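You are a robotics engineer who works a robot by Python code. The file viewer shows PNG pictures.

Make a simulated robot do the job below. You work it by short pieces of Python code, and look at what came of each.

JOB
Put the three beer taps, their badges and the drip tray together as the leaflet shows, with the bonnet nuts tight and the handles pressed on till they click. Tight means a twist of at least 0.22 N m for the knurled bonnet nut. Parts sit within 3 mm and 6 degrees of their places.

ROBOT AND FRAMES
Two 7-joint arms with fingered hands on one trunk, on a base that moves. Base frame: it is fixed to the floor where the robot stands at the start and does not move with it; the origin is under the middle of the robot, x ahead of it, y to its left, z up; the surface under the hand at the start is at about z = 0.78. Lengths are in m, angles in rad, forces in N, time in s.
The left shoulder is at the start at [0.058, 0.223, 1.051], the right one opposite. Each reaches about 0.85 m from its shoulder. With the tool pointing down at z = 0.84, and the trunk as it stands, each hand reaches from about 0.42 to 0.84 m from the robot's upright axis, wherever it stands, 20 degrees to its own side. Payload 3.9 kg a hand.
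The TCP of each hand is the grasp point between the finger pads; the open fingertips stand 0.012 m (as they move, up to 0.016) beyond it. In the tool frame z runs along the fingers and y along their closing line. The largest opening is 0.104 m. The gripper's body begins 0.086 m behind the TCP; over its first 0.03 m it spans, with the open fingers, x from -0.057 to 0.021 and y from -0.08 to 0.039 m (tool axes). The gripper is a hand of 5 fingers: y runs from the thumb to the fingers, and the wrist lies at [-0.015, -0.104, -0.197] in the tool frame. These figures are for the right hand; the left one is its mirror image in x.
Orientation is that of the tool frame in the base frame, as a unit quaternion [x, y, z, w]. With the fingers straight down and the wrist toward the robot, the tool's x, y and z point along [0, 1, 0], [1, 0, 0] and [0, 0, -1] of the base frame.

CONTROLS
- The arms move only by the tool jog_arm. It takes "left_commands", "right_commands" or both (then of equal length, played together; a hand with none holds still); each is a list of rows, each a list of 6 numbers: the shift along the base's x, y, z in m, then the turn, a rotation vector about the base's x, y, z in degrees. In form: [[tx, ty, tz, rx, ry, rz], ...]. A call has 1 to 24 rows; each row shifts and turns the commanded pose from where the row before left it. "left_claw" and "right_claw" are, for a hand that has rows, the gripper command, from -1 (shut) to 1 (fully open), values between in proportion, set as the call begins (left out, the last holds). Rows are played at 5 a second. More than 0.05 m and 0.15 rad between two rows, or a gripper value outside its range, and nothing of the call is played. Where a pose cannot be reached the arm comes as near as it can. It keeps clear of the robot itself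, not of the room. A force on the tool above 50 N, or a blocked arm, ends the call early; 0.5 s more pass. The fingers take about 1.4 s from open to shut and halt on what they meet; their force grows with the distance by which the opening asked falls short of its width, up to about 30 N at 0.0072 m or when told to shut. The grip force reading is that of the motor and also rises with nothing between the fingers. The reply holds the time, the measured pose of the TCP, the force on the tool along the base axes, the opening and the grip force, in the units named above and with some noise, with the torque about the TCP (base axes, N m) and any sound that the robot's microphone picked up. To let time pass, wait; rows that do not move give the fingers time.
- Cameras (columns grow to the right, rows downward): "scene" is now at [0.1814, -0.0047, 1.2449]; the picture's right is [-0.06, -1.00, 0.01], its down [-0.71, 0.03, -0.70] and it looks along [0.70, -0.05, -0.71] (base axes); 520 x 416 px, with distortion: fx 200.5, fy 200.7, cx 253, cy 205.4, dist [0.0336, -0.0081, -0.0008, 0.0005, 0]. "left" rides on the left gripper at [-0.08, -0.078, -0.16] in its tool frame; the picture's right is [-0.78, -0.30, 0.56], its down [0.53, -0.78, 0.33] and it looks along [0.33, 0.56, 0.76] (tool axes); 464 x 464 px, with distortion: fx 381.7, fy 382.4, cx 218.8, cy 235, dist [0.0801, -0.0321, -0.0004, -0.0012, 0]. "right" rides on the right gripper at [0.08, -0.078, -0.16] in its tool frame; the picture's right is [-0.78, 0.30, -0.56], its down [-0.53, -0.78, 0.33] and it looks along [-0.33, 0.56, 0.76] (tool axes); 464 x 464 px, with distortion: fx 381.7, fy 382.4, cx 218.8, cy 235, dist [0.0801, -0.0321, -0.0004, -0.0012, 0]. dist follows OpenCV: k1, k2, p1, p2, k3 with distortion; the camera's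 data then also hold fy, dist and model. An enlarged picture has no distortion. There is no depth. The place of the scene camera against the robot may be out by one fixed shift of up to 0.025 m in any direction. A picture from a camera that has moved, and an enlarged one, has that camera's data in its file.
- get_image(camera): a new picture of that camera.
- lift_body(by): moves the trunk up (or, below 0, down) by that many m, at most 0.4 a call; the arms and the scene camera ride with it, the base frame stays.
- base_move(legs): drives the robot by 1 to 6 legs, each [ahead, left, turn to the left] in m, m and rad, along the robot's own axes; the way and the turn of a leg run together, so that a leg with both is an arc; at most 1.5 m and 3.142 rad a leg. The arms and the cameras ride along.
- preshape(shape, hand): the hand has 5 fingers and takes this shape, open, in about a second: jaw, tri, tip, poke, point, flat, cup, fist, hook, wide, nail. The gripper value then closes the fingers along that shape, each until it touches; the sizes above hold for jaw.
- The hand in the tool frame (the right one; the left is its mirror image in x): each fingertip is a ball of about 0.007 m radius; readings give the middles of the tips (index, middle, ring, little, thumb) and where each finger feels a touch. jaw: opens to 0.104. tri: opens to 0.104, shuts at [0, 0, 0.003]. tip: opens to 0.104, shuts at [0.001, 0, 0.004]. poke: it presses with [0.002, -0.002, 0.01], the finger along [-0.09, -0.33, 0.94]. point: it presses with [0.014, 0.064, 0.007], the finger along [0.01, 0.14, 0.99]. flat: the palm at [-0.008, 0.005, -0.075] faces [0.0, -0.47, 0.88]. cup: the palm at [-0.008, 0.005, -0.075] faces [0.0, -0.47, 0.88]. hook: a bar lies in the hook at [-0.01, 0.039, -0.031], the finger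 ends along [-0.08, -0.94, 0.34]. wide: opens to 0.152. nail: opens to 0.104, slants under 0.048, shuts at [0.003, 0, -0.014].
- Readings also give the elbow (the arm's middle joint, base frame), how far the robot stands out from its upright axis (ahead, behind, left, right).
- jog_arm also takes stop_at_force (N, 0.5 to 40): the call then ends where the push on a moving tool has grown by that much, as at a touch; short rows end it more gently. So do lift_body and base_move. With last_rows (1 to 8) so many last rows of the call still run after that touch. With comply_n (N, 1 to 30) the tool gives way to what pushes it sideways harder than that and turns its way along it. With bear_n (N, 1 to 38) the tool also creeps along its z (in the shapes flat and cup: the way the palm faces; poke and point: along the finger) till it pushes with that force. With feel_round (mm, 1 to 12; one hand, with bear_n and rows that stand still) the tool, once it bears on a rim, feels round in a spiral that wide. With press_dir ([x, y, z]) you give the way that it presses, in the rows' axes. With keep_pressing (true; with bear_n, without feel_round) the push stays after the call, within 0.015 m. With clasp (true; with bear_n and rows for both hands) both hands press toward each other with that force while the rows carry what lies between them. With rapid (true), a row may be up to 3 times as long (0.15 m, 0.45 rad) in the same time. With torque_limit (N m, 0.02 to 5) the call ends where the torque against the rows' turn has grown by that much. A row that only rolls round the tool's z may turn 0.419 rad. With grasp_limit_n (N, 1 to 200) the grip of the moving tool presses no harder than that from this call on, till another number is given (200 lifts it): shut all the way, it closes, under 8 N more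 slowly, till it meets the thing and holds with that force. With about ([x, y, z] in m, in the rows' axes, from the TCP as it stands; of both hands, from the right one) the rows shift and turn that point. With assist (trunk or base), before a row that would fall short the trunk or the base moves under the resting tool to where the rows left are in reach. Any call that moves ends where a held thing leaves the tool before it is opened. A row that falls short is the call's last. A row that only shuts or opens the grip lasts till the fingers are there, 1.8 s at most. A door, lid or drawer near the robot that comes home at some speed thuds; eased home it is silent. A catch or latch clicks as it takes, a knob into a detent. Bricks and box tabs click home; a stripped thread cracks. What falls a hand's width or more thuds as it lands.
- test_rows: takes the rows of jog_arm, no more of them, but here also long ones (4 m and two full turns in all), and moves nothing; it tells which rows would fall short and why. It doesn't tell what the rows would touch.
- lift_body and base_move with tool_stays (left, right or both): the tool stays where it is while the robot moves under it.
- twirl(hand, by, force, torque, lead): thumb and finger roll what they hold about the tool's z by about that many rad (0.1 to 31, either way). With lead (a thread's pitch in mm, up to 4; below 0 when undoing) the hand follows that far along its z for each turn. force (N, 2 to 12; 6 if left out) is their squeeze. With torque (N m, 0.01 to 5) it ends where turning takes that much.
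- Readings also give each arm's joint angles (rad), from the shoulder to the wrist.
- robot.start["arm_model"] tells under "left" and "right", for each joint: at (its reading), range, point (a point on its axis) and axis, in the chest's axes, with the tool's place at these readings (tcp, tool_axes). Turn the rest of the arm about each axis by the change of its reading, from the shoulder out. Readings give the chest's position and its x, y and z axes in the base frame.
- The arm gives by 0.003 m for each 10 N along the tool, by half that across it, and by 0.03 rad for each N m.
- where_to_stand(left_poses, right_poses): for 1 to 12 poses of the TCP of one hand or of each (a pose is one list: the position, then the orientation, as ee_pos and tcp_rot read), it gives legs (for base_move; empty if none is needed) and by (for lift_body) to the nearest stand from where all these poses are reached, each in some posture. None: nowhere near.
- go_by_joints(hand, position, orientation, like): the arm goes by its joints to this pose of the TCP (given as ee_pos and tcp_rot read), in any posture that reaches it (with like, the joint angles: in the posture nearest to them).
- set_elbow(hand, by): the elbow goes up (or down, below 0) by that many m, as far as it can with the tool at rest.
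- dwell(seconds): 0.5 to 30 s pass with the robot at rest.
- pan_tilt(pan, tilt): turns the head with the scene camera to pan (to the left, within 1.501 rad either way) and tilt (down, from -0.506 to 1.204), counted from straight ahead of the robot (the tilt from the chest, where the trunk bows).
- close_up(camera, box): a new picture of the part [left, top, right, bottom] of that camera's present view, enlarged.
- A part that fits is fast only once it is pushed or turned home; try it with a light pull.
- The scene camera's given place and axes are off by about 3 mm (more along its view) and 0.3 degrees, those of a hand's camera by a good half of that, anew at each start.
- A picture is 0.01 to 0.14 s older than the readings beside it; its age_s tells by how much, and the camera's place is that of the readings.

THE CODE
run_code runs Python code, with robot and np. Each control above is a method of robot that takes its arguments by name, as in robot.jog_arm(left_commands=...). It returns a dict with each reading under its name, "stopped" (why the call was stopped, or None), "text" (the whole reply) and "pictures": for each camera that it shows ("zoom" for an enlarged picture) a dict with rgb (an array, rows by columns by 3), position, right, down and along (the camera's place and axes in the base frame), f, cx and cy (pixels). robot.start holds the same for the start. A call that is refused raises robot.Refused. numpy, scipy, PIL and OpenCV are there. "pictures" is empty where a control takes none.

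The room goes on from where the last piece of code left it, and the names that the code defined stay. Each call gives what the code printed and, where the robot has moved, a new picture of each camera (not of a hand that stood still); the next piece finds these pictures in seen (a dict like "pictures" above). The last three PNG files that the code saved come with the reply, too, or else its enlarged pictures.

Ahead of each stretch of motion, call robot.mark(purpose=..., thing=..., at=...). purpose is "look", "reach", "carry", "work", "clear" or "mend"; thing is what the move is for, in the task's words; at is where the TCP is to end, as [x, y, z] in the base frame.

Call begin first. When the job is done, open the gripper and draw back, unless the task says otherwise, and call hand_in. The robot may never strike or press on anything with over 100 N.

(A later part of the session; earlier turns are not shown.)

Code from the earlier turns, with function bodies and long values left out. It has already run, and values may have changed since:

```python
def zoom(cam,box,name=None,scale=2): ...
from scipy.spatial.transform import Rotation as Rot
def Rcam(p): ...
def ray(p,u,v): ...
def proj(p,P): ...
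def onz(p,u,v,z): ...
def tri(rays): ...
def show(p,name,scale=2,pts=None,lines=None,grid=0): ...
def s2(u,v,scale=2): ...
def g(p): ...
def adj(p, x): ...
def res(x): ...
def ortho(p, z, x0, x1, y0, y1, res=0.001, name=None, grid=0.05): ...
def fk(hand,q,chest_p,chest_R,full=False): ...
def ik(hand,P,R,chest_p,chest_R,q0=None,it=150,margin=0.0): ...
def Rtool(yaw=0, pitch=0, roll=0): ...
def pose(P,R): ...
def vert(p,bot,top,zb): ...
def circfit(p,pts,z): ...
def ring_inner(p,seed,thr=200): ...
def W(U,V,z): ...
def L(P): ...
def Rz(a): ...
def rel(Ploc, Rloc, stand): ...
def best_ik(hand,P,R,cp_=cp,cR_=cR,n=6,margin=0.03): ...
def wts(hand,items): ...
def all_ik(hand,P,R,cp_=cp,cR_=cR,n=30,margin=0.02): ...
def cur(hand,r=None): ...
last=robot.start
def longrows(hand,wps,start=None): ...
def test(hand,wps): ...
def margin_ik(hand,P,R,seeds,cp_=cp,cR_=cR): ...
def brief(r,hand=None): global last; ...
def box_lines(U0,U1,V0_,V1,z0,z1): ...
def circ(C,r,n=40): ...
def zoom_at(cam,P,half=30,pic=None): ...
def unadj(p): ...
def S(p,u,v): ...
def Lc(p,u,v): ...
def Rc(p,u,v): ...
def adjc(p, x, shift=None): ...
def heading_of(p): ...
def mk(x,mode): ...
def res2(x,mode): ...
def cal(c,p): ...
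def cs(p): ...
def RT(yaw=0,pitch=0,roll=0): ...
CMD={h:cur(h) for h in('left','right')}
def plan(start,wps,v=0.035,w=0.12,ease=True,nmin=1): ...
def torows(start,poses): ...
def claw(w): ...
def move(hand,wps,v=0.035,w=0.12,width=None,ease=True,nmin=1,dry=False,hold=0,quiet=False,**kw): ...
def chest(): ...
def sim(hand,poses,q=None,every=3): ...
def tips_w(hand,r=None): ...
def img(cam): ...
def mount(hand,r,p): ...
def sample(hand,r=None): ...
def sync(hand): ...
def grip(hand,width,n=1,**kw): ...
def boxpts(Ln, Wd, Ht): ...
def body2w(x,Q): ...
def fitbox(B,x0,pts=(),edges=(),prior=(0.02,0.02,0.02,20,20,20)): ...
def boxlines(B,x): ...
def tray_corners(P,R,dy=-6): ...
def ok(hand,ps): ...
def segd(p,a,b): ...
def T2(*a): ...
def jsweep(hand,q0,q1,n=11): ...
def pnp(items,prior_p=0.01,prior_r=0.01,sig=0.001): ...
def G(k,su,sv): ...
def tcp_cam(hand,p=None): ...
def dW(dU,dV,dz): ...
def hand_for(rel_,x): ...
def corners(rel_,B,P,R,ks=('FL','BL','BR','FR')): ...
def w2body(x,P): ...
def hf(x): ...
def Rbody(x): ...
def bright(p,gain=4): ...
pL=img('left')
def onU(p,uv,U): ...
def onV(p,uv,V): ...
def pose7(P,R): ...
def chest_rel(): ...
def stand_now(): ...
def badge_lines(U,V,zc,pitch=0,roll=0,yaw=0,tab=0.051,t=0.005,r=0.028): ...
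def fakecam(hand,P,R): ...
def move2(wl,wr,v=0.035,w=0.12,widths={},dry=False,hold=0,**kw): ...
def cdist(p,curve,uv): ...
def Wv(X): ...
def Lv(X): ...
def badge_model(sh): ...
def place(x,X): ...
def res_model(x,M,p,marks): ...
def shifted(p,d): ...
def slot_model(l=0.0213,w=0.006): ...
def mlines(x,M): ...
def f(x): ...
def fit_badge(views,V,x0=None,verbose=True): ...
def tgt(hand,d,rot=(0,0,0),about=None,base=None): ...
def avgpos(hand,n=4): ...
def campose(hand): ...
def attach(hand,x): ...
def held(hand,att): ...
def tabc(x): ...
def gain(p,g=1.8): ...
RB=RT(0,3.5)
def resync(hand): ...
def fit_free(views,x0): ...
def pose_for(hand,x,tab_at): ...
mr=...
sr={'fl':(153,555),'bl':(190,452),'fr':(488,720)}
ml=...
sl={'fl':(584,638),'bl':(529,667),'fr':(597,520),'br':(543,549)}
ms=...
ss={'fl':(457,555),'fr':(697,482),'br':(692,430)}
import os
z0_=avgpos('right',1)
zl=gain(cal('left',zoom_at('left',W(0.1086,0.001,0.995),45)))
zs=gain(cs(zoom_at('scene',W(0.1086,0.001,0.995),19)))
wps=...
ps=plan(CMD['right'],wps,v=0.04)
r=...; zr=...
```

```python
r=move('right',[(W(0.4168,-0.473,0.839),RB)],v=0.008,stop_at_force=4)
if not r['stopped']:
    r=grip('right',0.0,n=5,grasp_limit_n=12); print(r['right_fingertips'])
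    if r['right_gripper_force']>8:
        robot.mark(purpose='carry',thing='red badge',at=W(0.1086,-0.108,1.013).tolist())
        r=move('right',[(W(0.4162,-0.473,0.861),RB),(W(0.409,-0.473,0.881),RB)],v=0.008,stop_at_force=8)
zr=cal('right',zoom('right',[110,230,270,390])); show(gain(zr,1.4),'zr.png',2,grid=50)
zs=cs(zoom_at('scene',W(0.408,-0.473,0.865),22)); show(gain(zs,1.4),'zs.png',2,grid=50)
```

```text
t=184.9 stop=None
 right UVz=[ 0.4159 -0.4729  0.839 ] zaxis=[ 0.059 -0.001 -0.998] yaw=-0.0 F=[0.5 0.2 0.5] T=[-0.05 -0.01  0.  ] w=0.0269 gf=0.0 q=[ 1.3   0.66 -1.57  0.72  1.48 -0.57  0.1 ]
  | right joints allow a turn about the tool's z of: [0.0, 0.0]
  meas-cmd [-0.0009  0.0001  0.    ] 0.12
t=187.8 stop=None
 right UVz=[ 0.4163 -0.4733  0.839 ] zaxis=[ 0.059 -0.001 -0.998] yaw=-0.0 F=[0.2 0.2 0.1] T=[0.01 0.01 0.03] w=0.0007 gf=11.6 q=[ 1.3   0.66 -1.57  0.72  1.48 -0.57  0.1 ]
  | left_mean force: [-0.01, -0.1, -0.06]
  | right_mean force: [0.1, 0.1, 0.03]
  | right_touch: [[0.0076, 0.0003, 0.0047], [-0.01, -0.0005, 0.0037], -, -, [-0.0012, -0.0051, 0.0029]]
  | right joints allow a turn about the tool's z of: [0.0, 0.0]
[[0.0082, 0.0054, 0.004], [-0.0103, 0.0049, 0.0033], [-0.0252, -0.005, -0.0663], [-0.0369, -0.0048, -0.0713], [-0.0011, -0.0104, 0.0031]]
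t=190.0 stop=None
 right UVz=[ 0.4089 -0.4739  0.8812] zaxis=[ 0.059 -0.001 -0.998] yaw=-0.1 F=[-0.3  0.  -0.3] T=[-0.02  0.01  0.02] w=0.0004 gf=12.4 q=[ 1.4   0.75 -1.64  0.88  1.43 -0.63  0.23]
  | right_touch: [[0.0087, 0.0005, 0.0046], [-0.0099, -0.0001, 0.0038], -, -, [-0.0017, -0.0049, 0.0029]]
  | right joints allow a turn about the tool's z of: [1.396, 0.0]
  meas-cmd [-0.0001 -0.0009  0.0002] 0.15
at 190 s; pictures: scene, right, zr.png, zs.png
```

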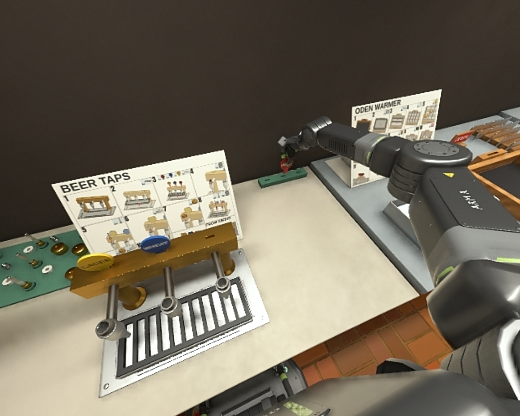

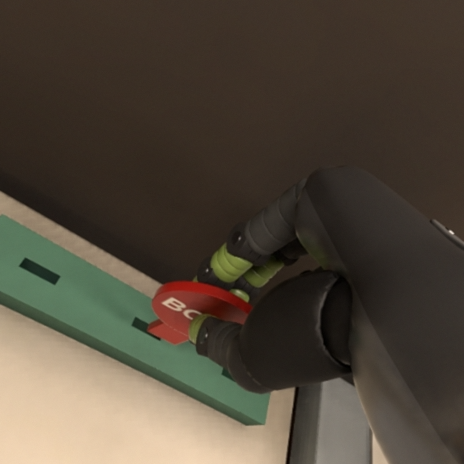

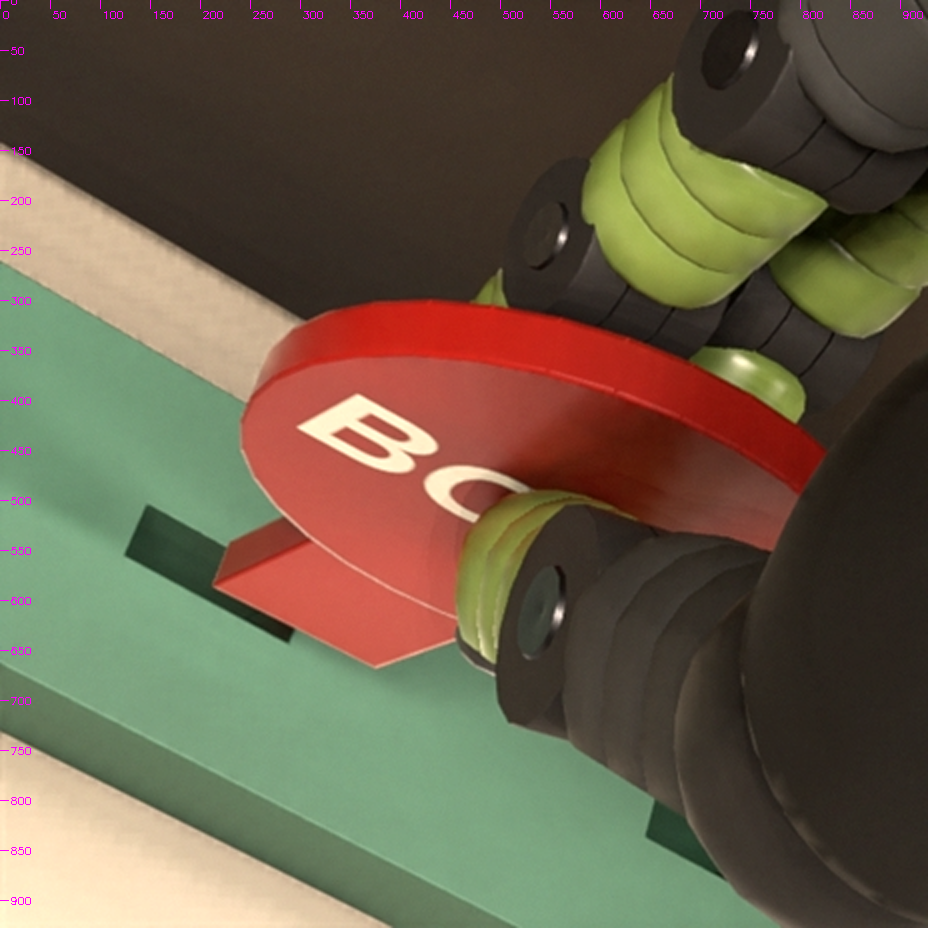

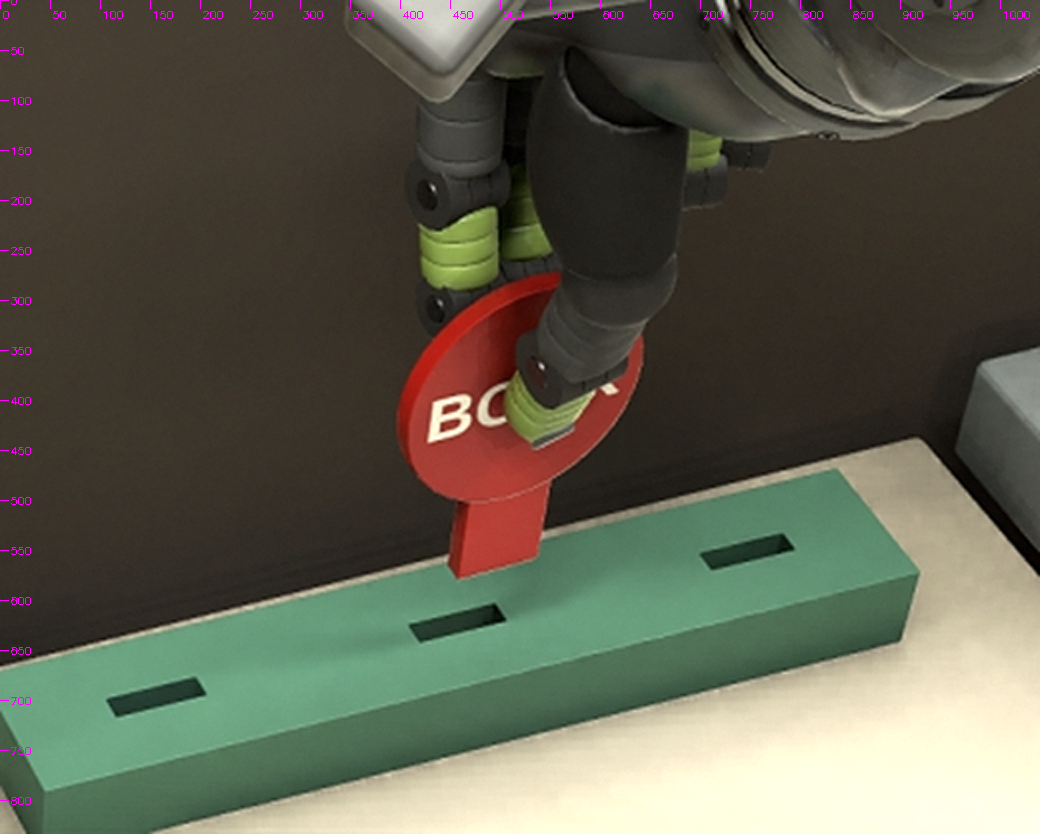

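```python
mr={'fl':(213,585),'bl':(229,542),'fr':(376,667),'fle':[(313,541)],'ble':[(286,518)],'fre':[(456,638)],
    'fc':[(241,430),(420,356),(520,366),(620,391),(720,437),(798,494),(275,505),(313,541),(380,584),(455,618)],'bc':[(270,350),(330,312),(420,300),(550,317),(680,358),(790,422),(826,455)]}
ms={'fl':(457,578),'bl':(448,563),'fr':(537,557),'fle':[(469,502)],'fre':[(550,481)],'fc':[(407,440),(428,485),(469,502),(510,497),(550,481),(610,425),(643,355),(545,282),(470,323),(422,383)],'bc':[(398,415),(412,370),(460,312),(550,273)]}
xb=fit_free([(zr,mr),(zs,ms)],np.r_[0.406,-0.473,0.878,0,0,0])
xb[5]*=0.6
Pg,Rg=pose_for('right',xb,(0.1086,-0.1085,0.977+0.006)); print(L(Pg),np.degrees(Rot.from_matrix(Rg@RB.T).as_rotvec()))
resync('right'); pg=L(Pg)
wps=[(W(0.35,-0.45,0.935),RB),(W(0.19,-0.32,1.045),Rg),(W(0.122,-0.19,1.064),Rg),(W(pg[0],pg[1]-0.012,pg[2]+0.016),Rg),(Pg,Rg)]
ps=plan(CMD['right'],wps,v=0.04); print(len(ps))
if ok('right',ps) and np.degrees(Rot.from_matrix(Rg@RB.T).magnitude())<5:
    ATT=attach('right',xb)
    r=move('right',wps,v=0.04,hold=1)
    print(tabc(held('right',ATT)))
    zr=gain(cal('right',zoom('right',[125,285,205,365]))); show(zr,'zr.png',2,grid=50)
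    zl=gain(cal('left',zoom_at('left',W(0.1086,-0.108,0.992),39))); show(zl,'zl.png',2,grid=50)
    zs=gain(cs(zoom_at('scene',W(0.1086,-0.108,0.995),17))); show(zs,'zs.png',2,grid=50)
```

```text
[ 0.4061 -0.4747  0.8731] [-0.66  0.    0.97] [-0.002  -0.0017 -0.0014] 1.51
[ 0.1115 -0.1073  1.0384] [ 0.5545  0.3341 -0.7005]
16
t=194.4 stop=None
 right UVz=[ 0.1102 -0.1071  1.0385] zaxis=[ 0.057  0.007 -0.998] yaw=-0.6 F=[-0.7 -0.1 -0.8] T=[-0.01  0.02  0.03] w=0.0011 gf=11.9 q=[ 1.76  0.44 -1.6   2.28  1.03 -1.69  1.82]
  | right_touch: [[0.0085, -0.0006, 0.0039], [-0.0088, 0.0007, 0.0024], -, -, [-0.0011, -0.0051, 0.0023]]
  | right joints allow a turn about the tool's z of: [1.92, -4.538]
  meas-cmd [-0.0013  0.0002  0.0001] 0.2
[ 0.1081 -0.1081  0.9837]
at 194 s; pictures: scene, right, zr.png, zl.png, zs.png
```

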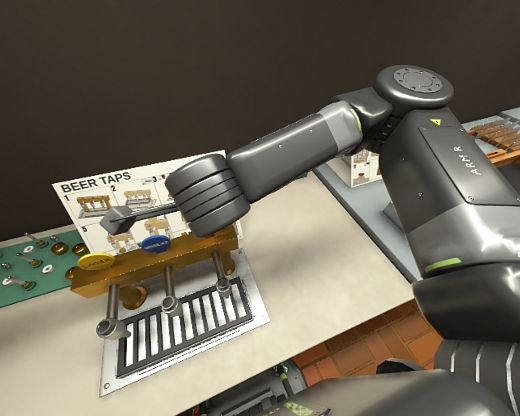

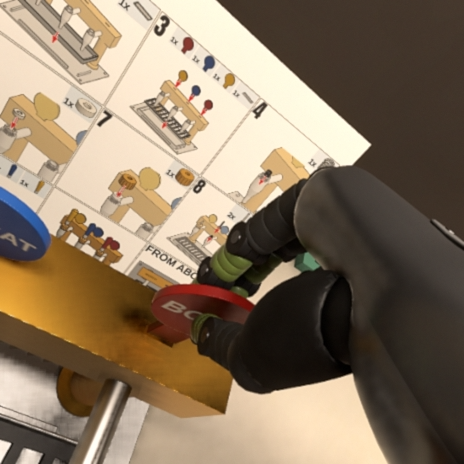

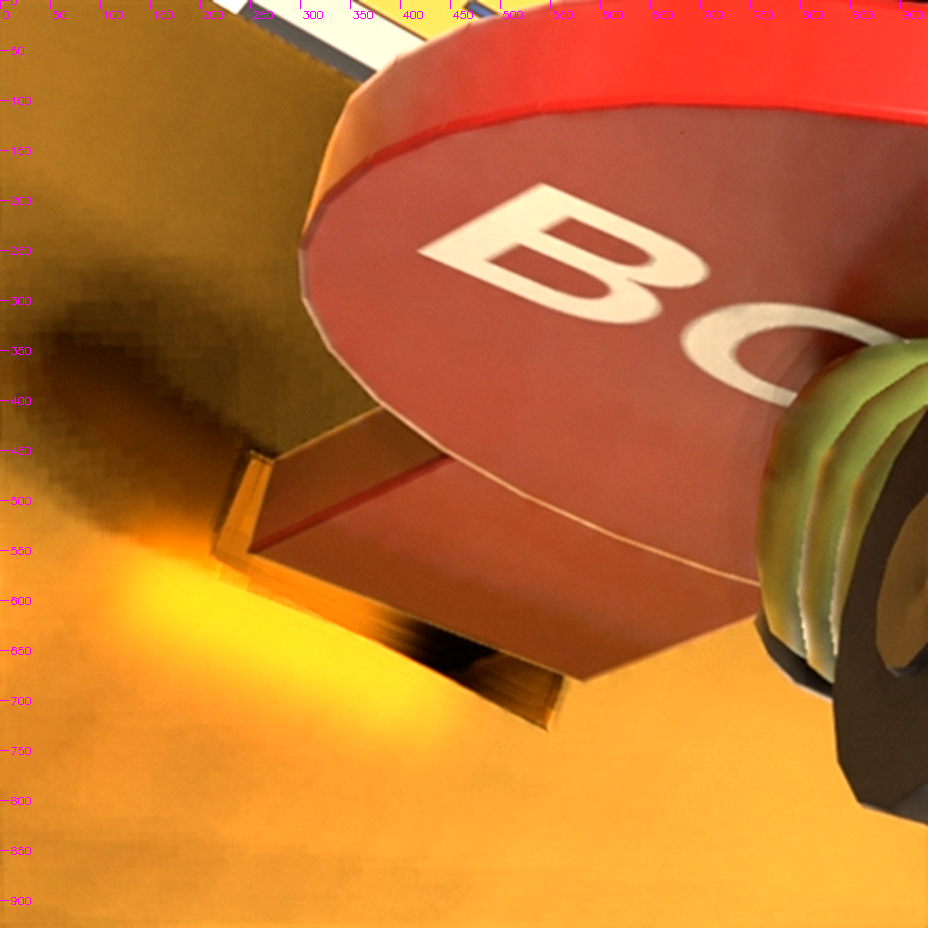

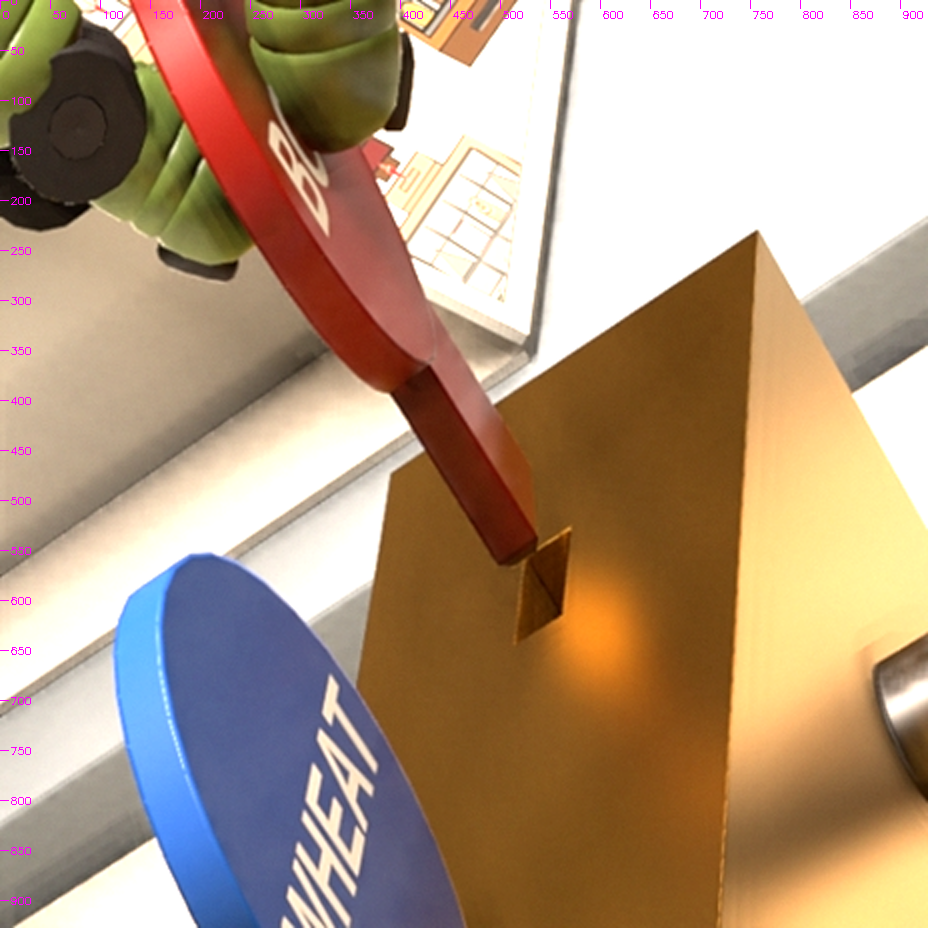

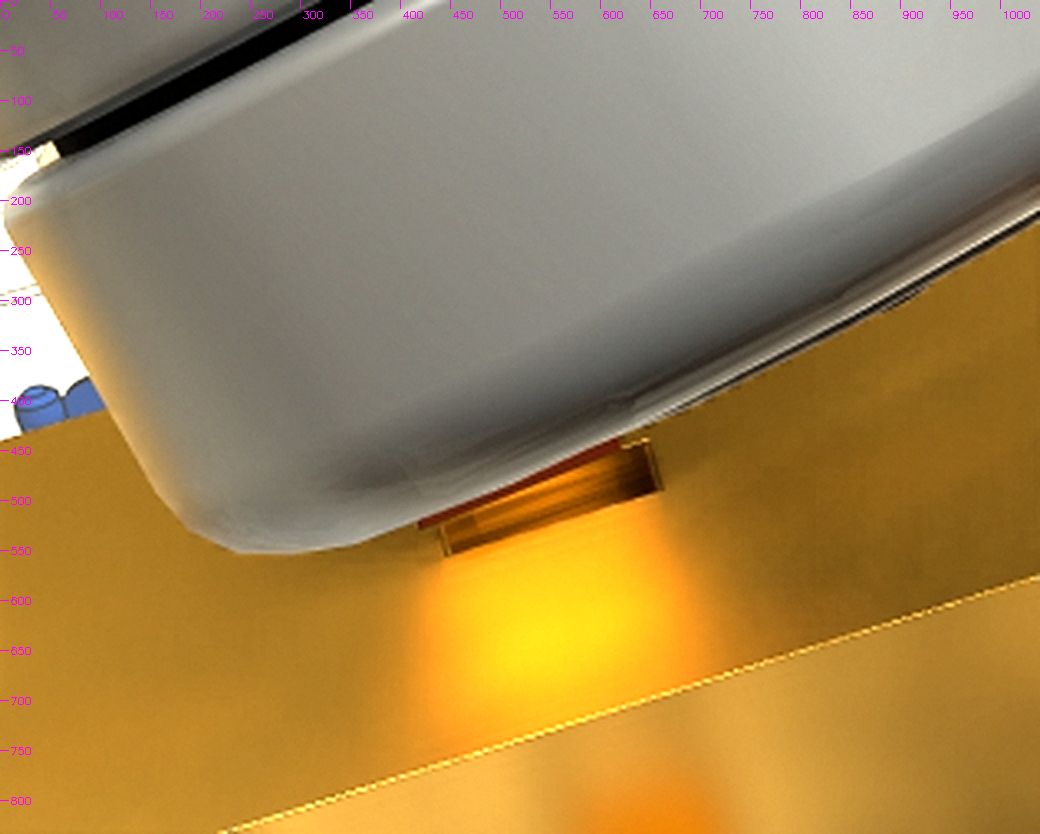

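```python
mr={'fl':(249,552),'bl':(273,460),'fr':(582,681),'fle':[(452,460)],'ble':[(385,407)],'fre':[(757,615)],'fc':[(302,295),(330,348),(378,400),(452,460),(520,494),(620,537),(755,583),(455,125),(650,102),(800,110),(925,125)],'bc':[(348,98),(398,55),(470,24)]}
sr={'fl':(212,552),'bl':(249,449),'fr':(548,730)}
ml={'fl':(537,541),'bl':(499,563),'fr':(533,468),'fle':[(428,364)],'ble':[(393,395)],'fre':[(437,318)],'fc':[(415,363),(365,315),(300,220),(235,100),(190,0),(410,250),(370,160)],'bc':[(380,388),(330,345),(255,245),(190,130),(135,5)]}
sl={'fl':(562,614),'bl':(513,645),'fr':(572,527)}
ms={'fl':(420,530),'fr':(621,446)}
ss={'fl':(447,559),'fr':(662,490),'br':(651,438)}
xf,d=fit_badge([(zr,mr,sr),(zl,ml,sl),(zs,ms,ss)],-0.108)
print(last['right_fingertips'])
```

```text
tab-slot mm [-2.03  2.41  9.48] rot deg (U,V,z) [0.1  0.24 6.02] slot [ 0.1088 -0.1093  0.9774] -0.06 cam shifts [-0.0026  0.009   0.0038 -0.0014 -0.0013 -0.0002] rms 2.0
[[0.0078, 0.0037, 0.0038], [-0.0086, 0.0065, 0.0039], [-0.0252, -0.005, -0.0663], [-0.0369, -0.0048, -0.0713], [-0.0008, -0.0093, 0.0022]]
at 194 s; pictures: f0.png, f1.png, f2.png
```

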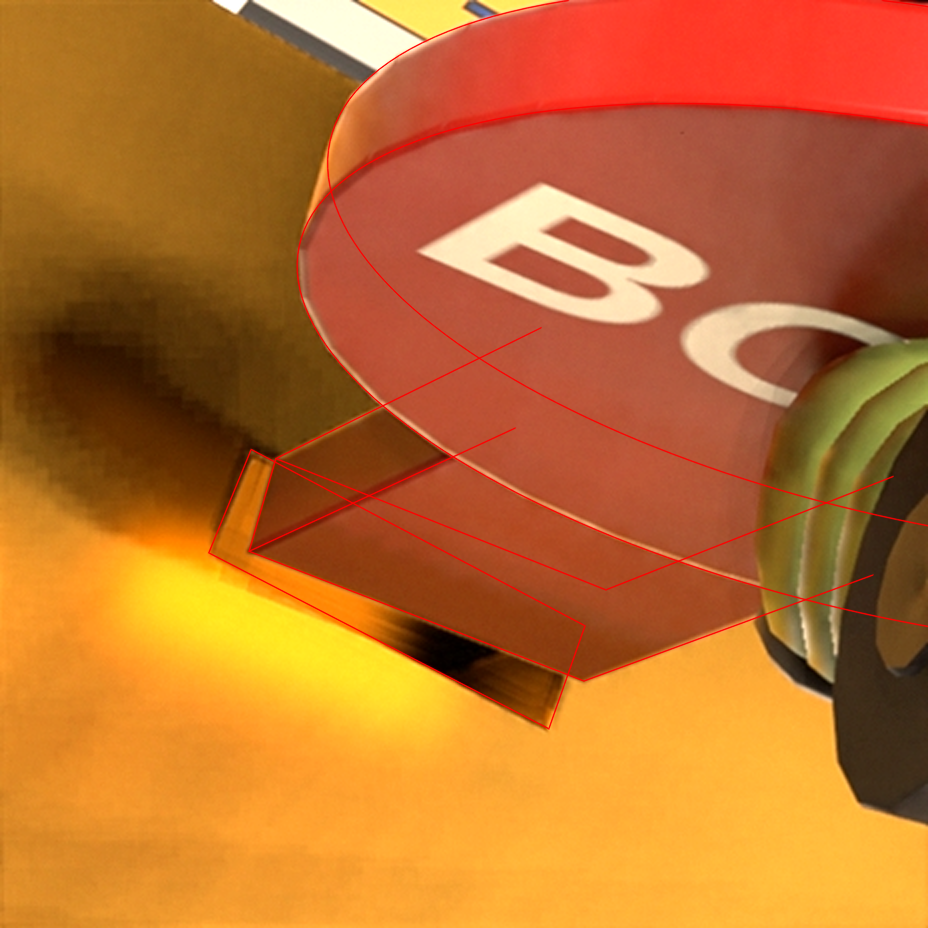

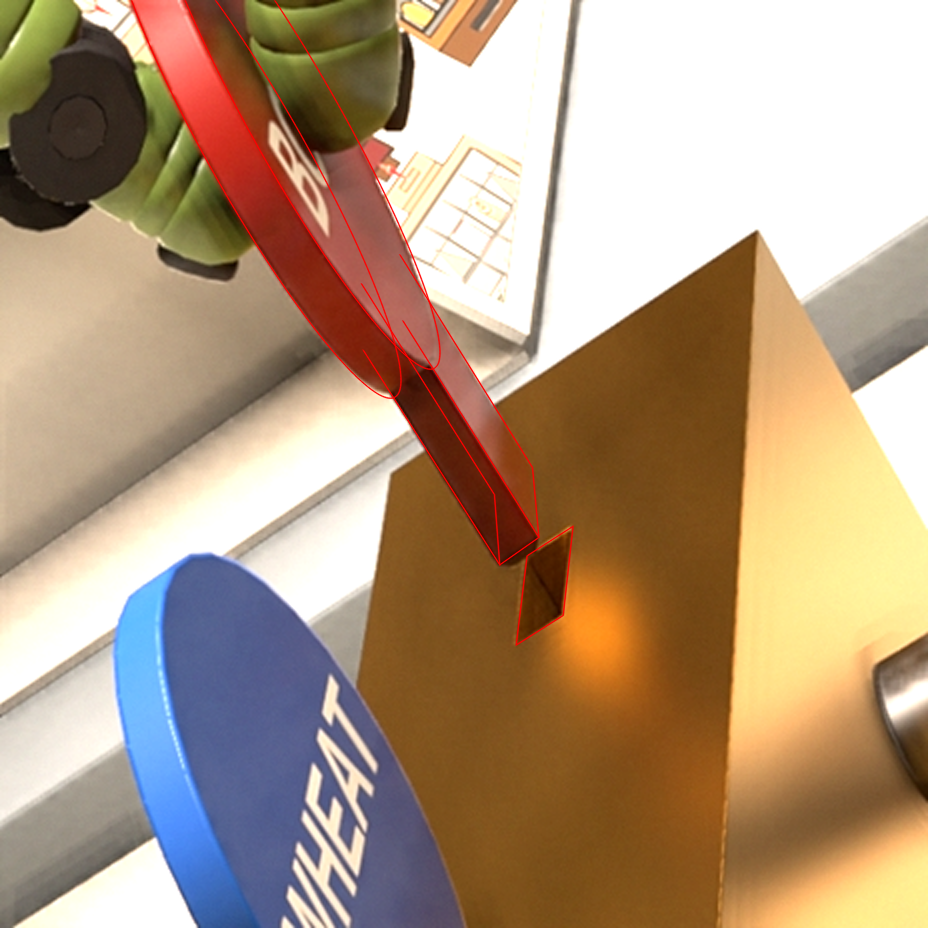

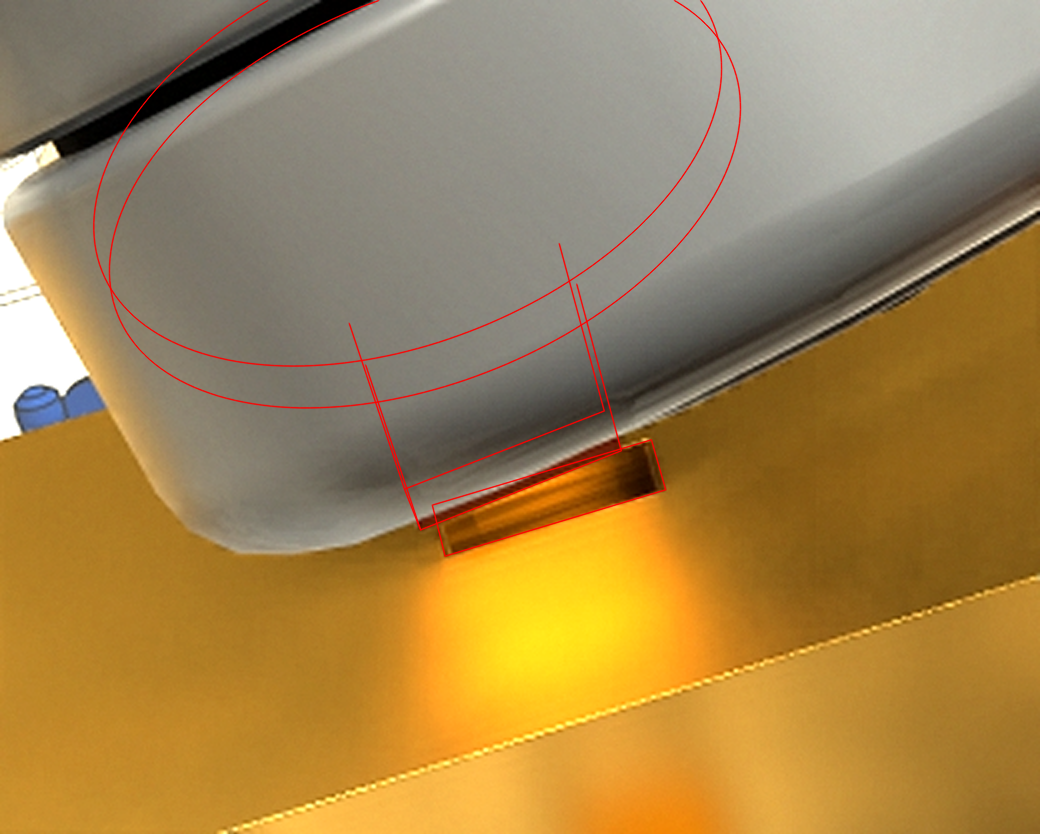

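```python
ab=tabc(xf)-L(tcp_cam('right')[0]); print(ab)
r=move('right',[tgt('right',(-d[0],-d[1],-0.0045),(0,0,-6.0),about=ab)],v=0.004,w=0.04,hold=2,grasp_limit_n=10); print(r['right_fingertips'])
zr=gain(cal('right',zoom('right',[125,285,205,365]))); show(zr,'zr.png',2,grid=50)
zl=gain(cal('left',zoom_at('left',W(0.1086,-0.108,0.992),39))); show(zl,'zl.png',2,grid=50)
zs=gain(cs(zoom_at('scene',W(0.1086,-0.108,0.995),17))); show(zs,'zs.png',2,grid=50)
```

```text
[-0.0042 -0.0001 -0.0522]
t=195.9 stop=None
 right UVz=[ 0.1129 -0.11    1.0338] zaxis=[ 0.057 -0.002 -0.998] yaw=-6.8 F=[-0.  -1.   0.5] T=[-0.   -0.02 -0.02] w=0.0011 gf=10.0 q=[ 1.76  0.41 -1.62  2.25  1.04 -1.74  1.92]
  | left_mean force: [-0.17, -0.49, 0.24]
  | right_mean force: [0.37, 0.0, -0.2]
  | right_touch: [[0.0069, -0.0009, 0.0037], [-0.0096, 0.002, 0.0039], -, -, [-0.001, -0.0037, 0.0025]]
  | right joints allow a turn about the tool's z of: [1.222, -4.538]
  meas-cmd [-0.0006  0.0001 -0.0001] 0.3
[[0.0078, 0.0037, 0.0038], [-0.0078, 0.0058, 0.004], [-0.0252, -0.005, -0.0663], [-0.0369, -0.0048, -0.0713], [-0.0008, -0.0093, 0.0022]]
at 196 s; pictures: scene, right, zr.png, zl.png, zs.png
```

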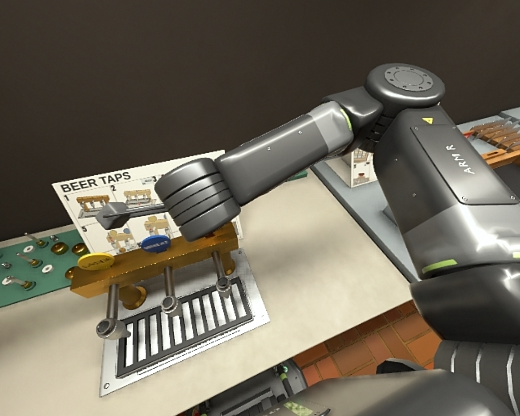

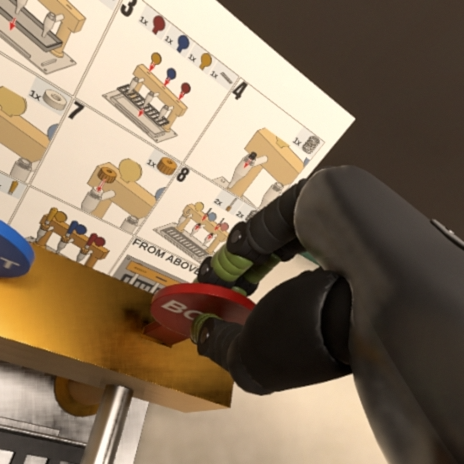

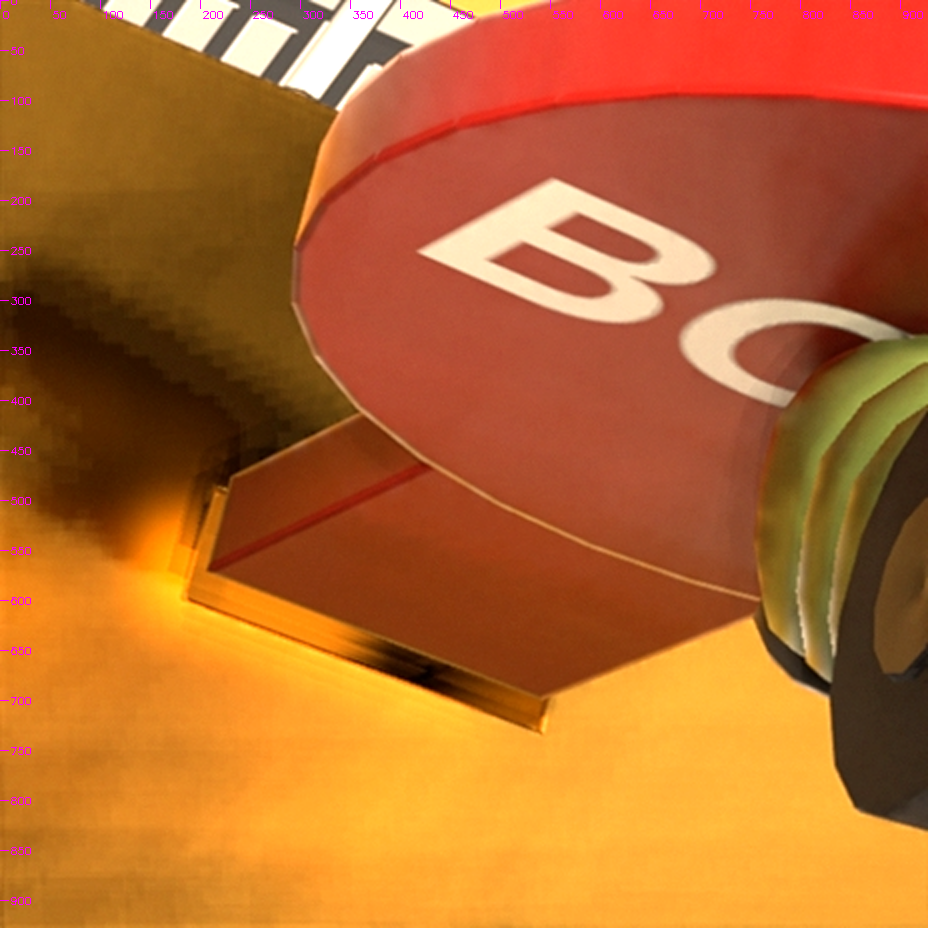

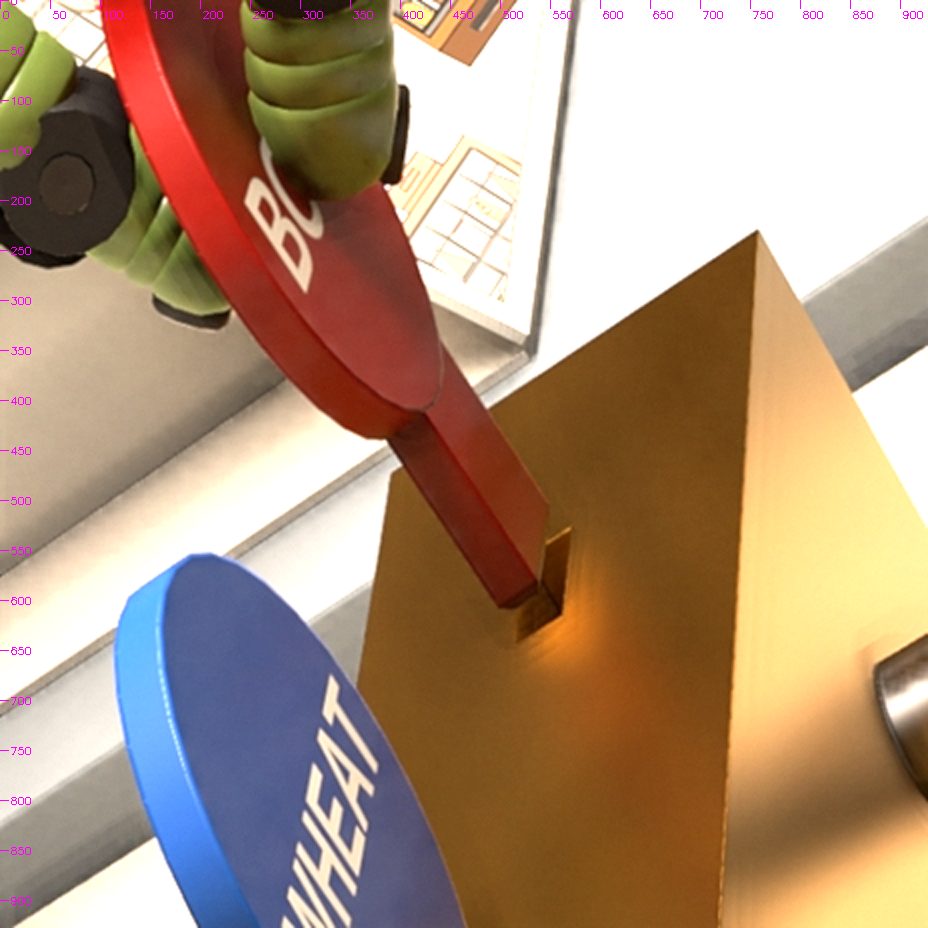

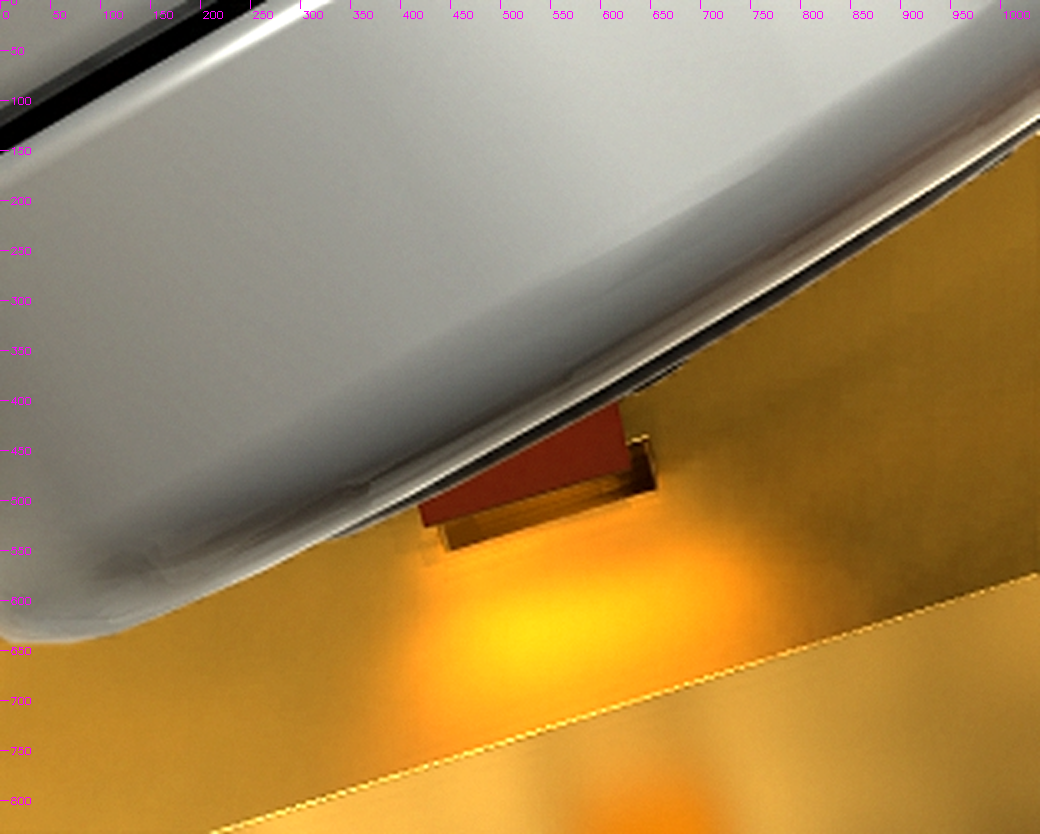

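```python
mr={'fl':(208,571),'bl':(231,478),'fr':(543,698),'fle':[(432,468)],'ble':[(364,413)],'fre':[(755,616)],'fc':[(294,302),(318,357),(364,413),(432,468),(505,507),(592,547),(755,598),(455,124),(680,94),(800,96),(925,107)],'bc':[(348,98),(400,53),(470,20)]}
sr={'fl':(186,599),'bl':(215,487),'fr':(543,734)}
ml={'fl':(539,583),'bl':(500,607),'fr':(549,508),'fle':[(425,410)],'ble':[(387,438)],'fre':[(441,343)],'fc':[(405,410),(355,375),(280,280),(205,150),(150,20),(425,275),(385,185)],'bc':[(365,438),(320,408),(240,315),(165,190),(112,40)]}
sl={'fl':(562,614),'bl':(513,645),'fr':(572,527)}
ms={'fl':(424,528),'fr':(633,469)}
ss={'fl':(445,553),'fr':(658,489),'br':(648,436)}
xf,d=fit_badge([(zr,mr,sr),(zl,ml,sl),(zs,ms,ss)],-0.108)
for i in (0,1,2): os.remove('f%d.png'%i)
```

```text
tab-slot mm [-0.37  1.89  4.66] rot deg (U,V,z) [2.1  2.08 0.77] slot [ 0.1082 -0.1091  0.9781] 0.14 cam shifts [-0.0016  0.0038  0.0024 -0.0028 -0.0012  0.0015] rms 1.79
at 196 s; pictures: none, as the robot has not moved
```

```python
z0_=avgpos('right',1); rot=(-2.05,-0.6,-0.6)
r=move('right',[tgt('right',(0,0,-0.001),rot)],v=0.003,w=0.02,hold=1,quiet=True)
r=move('right',[tgt('right',(-0.0003,0,-0.024))],v=0.003,stop_at_force=5)
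print((avgpos('right',1)-z0_)*1000)
zl=gain(cal('left',zoom_at('left',W(0.1086,-0.108,0.995),45))); show(zl,'zl.png',2,grid=50)
```

```text
t=199.8 stop=stopped in row 10 (right hand): the force on the tool changed by as much as was asked; the commanded pose now lies on the row's line, as far along as the tool got
 right UVz=[ 0.1132 -0.1081  1.0135] zaxis=[ 0.071 -0.034 -0.997] yaw=-7.2 F=[-0.5 -0.3  0. ] T=[-0.02  0.    0.04] w=0.0007 gf=9.6 q=[ 1.77  0.37 -1.69  2.25  1.01 -1.74  1.97]
  | right_touch: [[0.0078, -0.0012, 0.0041], [-0.0081, 0.0006, 0.0036], -, -, [0.0003, -0.0045, 0.0024]]
  | right joints allow a turn about the tool's z of: [1.222, -4.712]
  | stopped in row 10 (right hand): the force on the tool changed by as much as was asked; the commanded pose now lies on the row's line, as far along as the tool got
  meas-cmd [0. 0. 0.] 0.0
[ -0.2228   1.3004 -20.2758]
at 200 s; pictures: scene, right, zl.png
```

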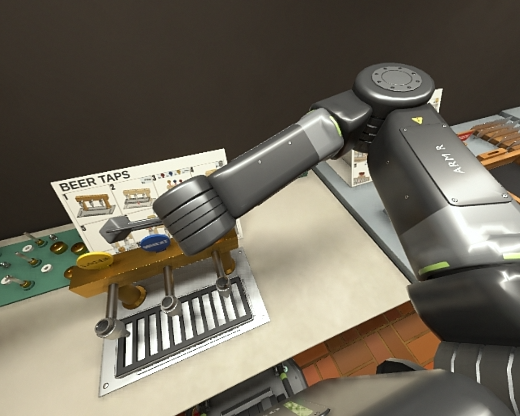

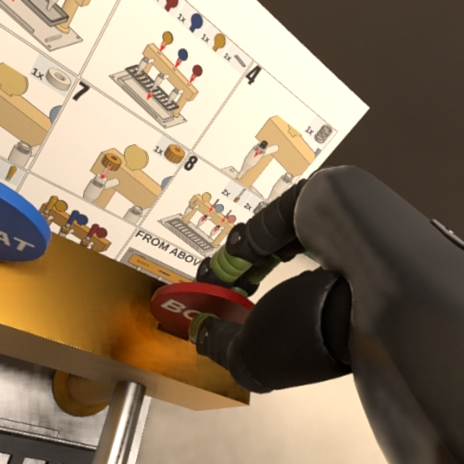

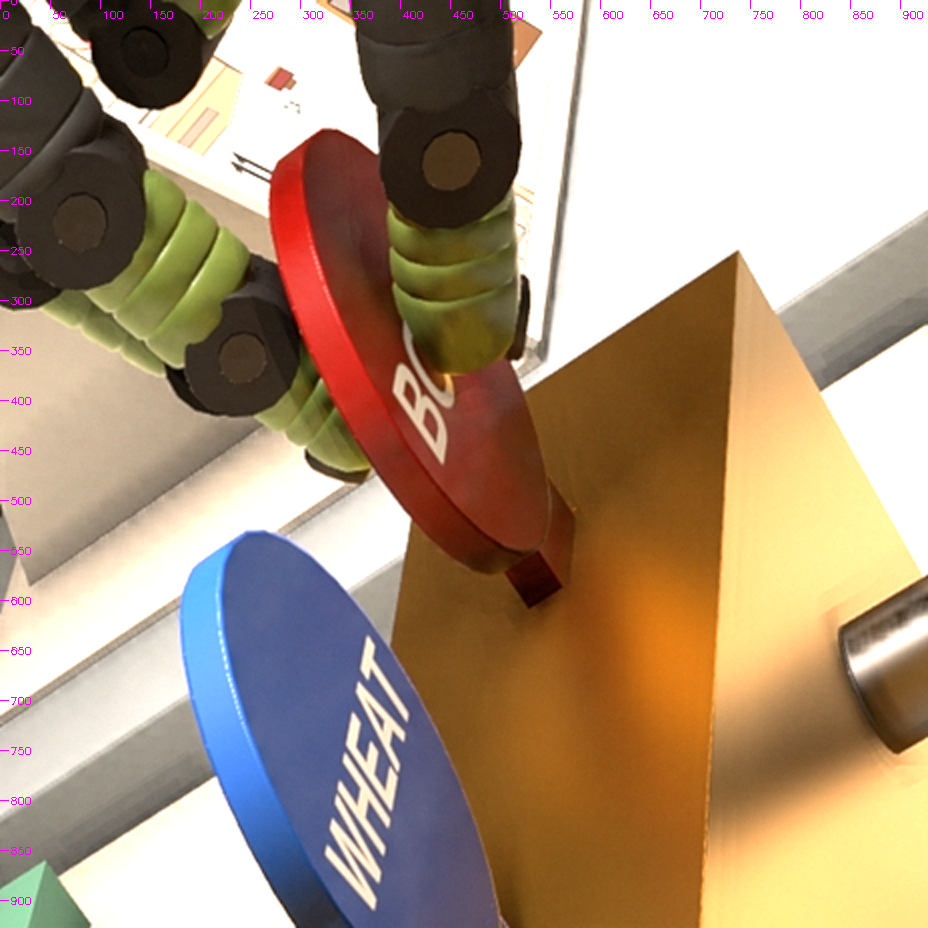

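```python
za=zoom('right',[215,70,355,210]); show(za,'a.png',2)
zb_=zoom('right',[75,110,255,290]); show(zb_,'b.png',2)
g={**pL,'rgb':255*(pL['rgb']/255.)**0.5}
ls=[np.array([W(u,v,z) for u in np.linspace(-0.45,0.47,30)]) for v,z in ((0.70,0.0),(0.70,1.0))]
show(g,'c.png',2,grid=50,lines=ls)
print(L(img('scene')['position']),stand_now())
```

```text
[-0.1574 -0.113   1.3866] [-0.2663 -0.078  -0.1797]
at 200 s; pictures: a.png, b.png, c.png
```

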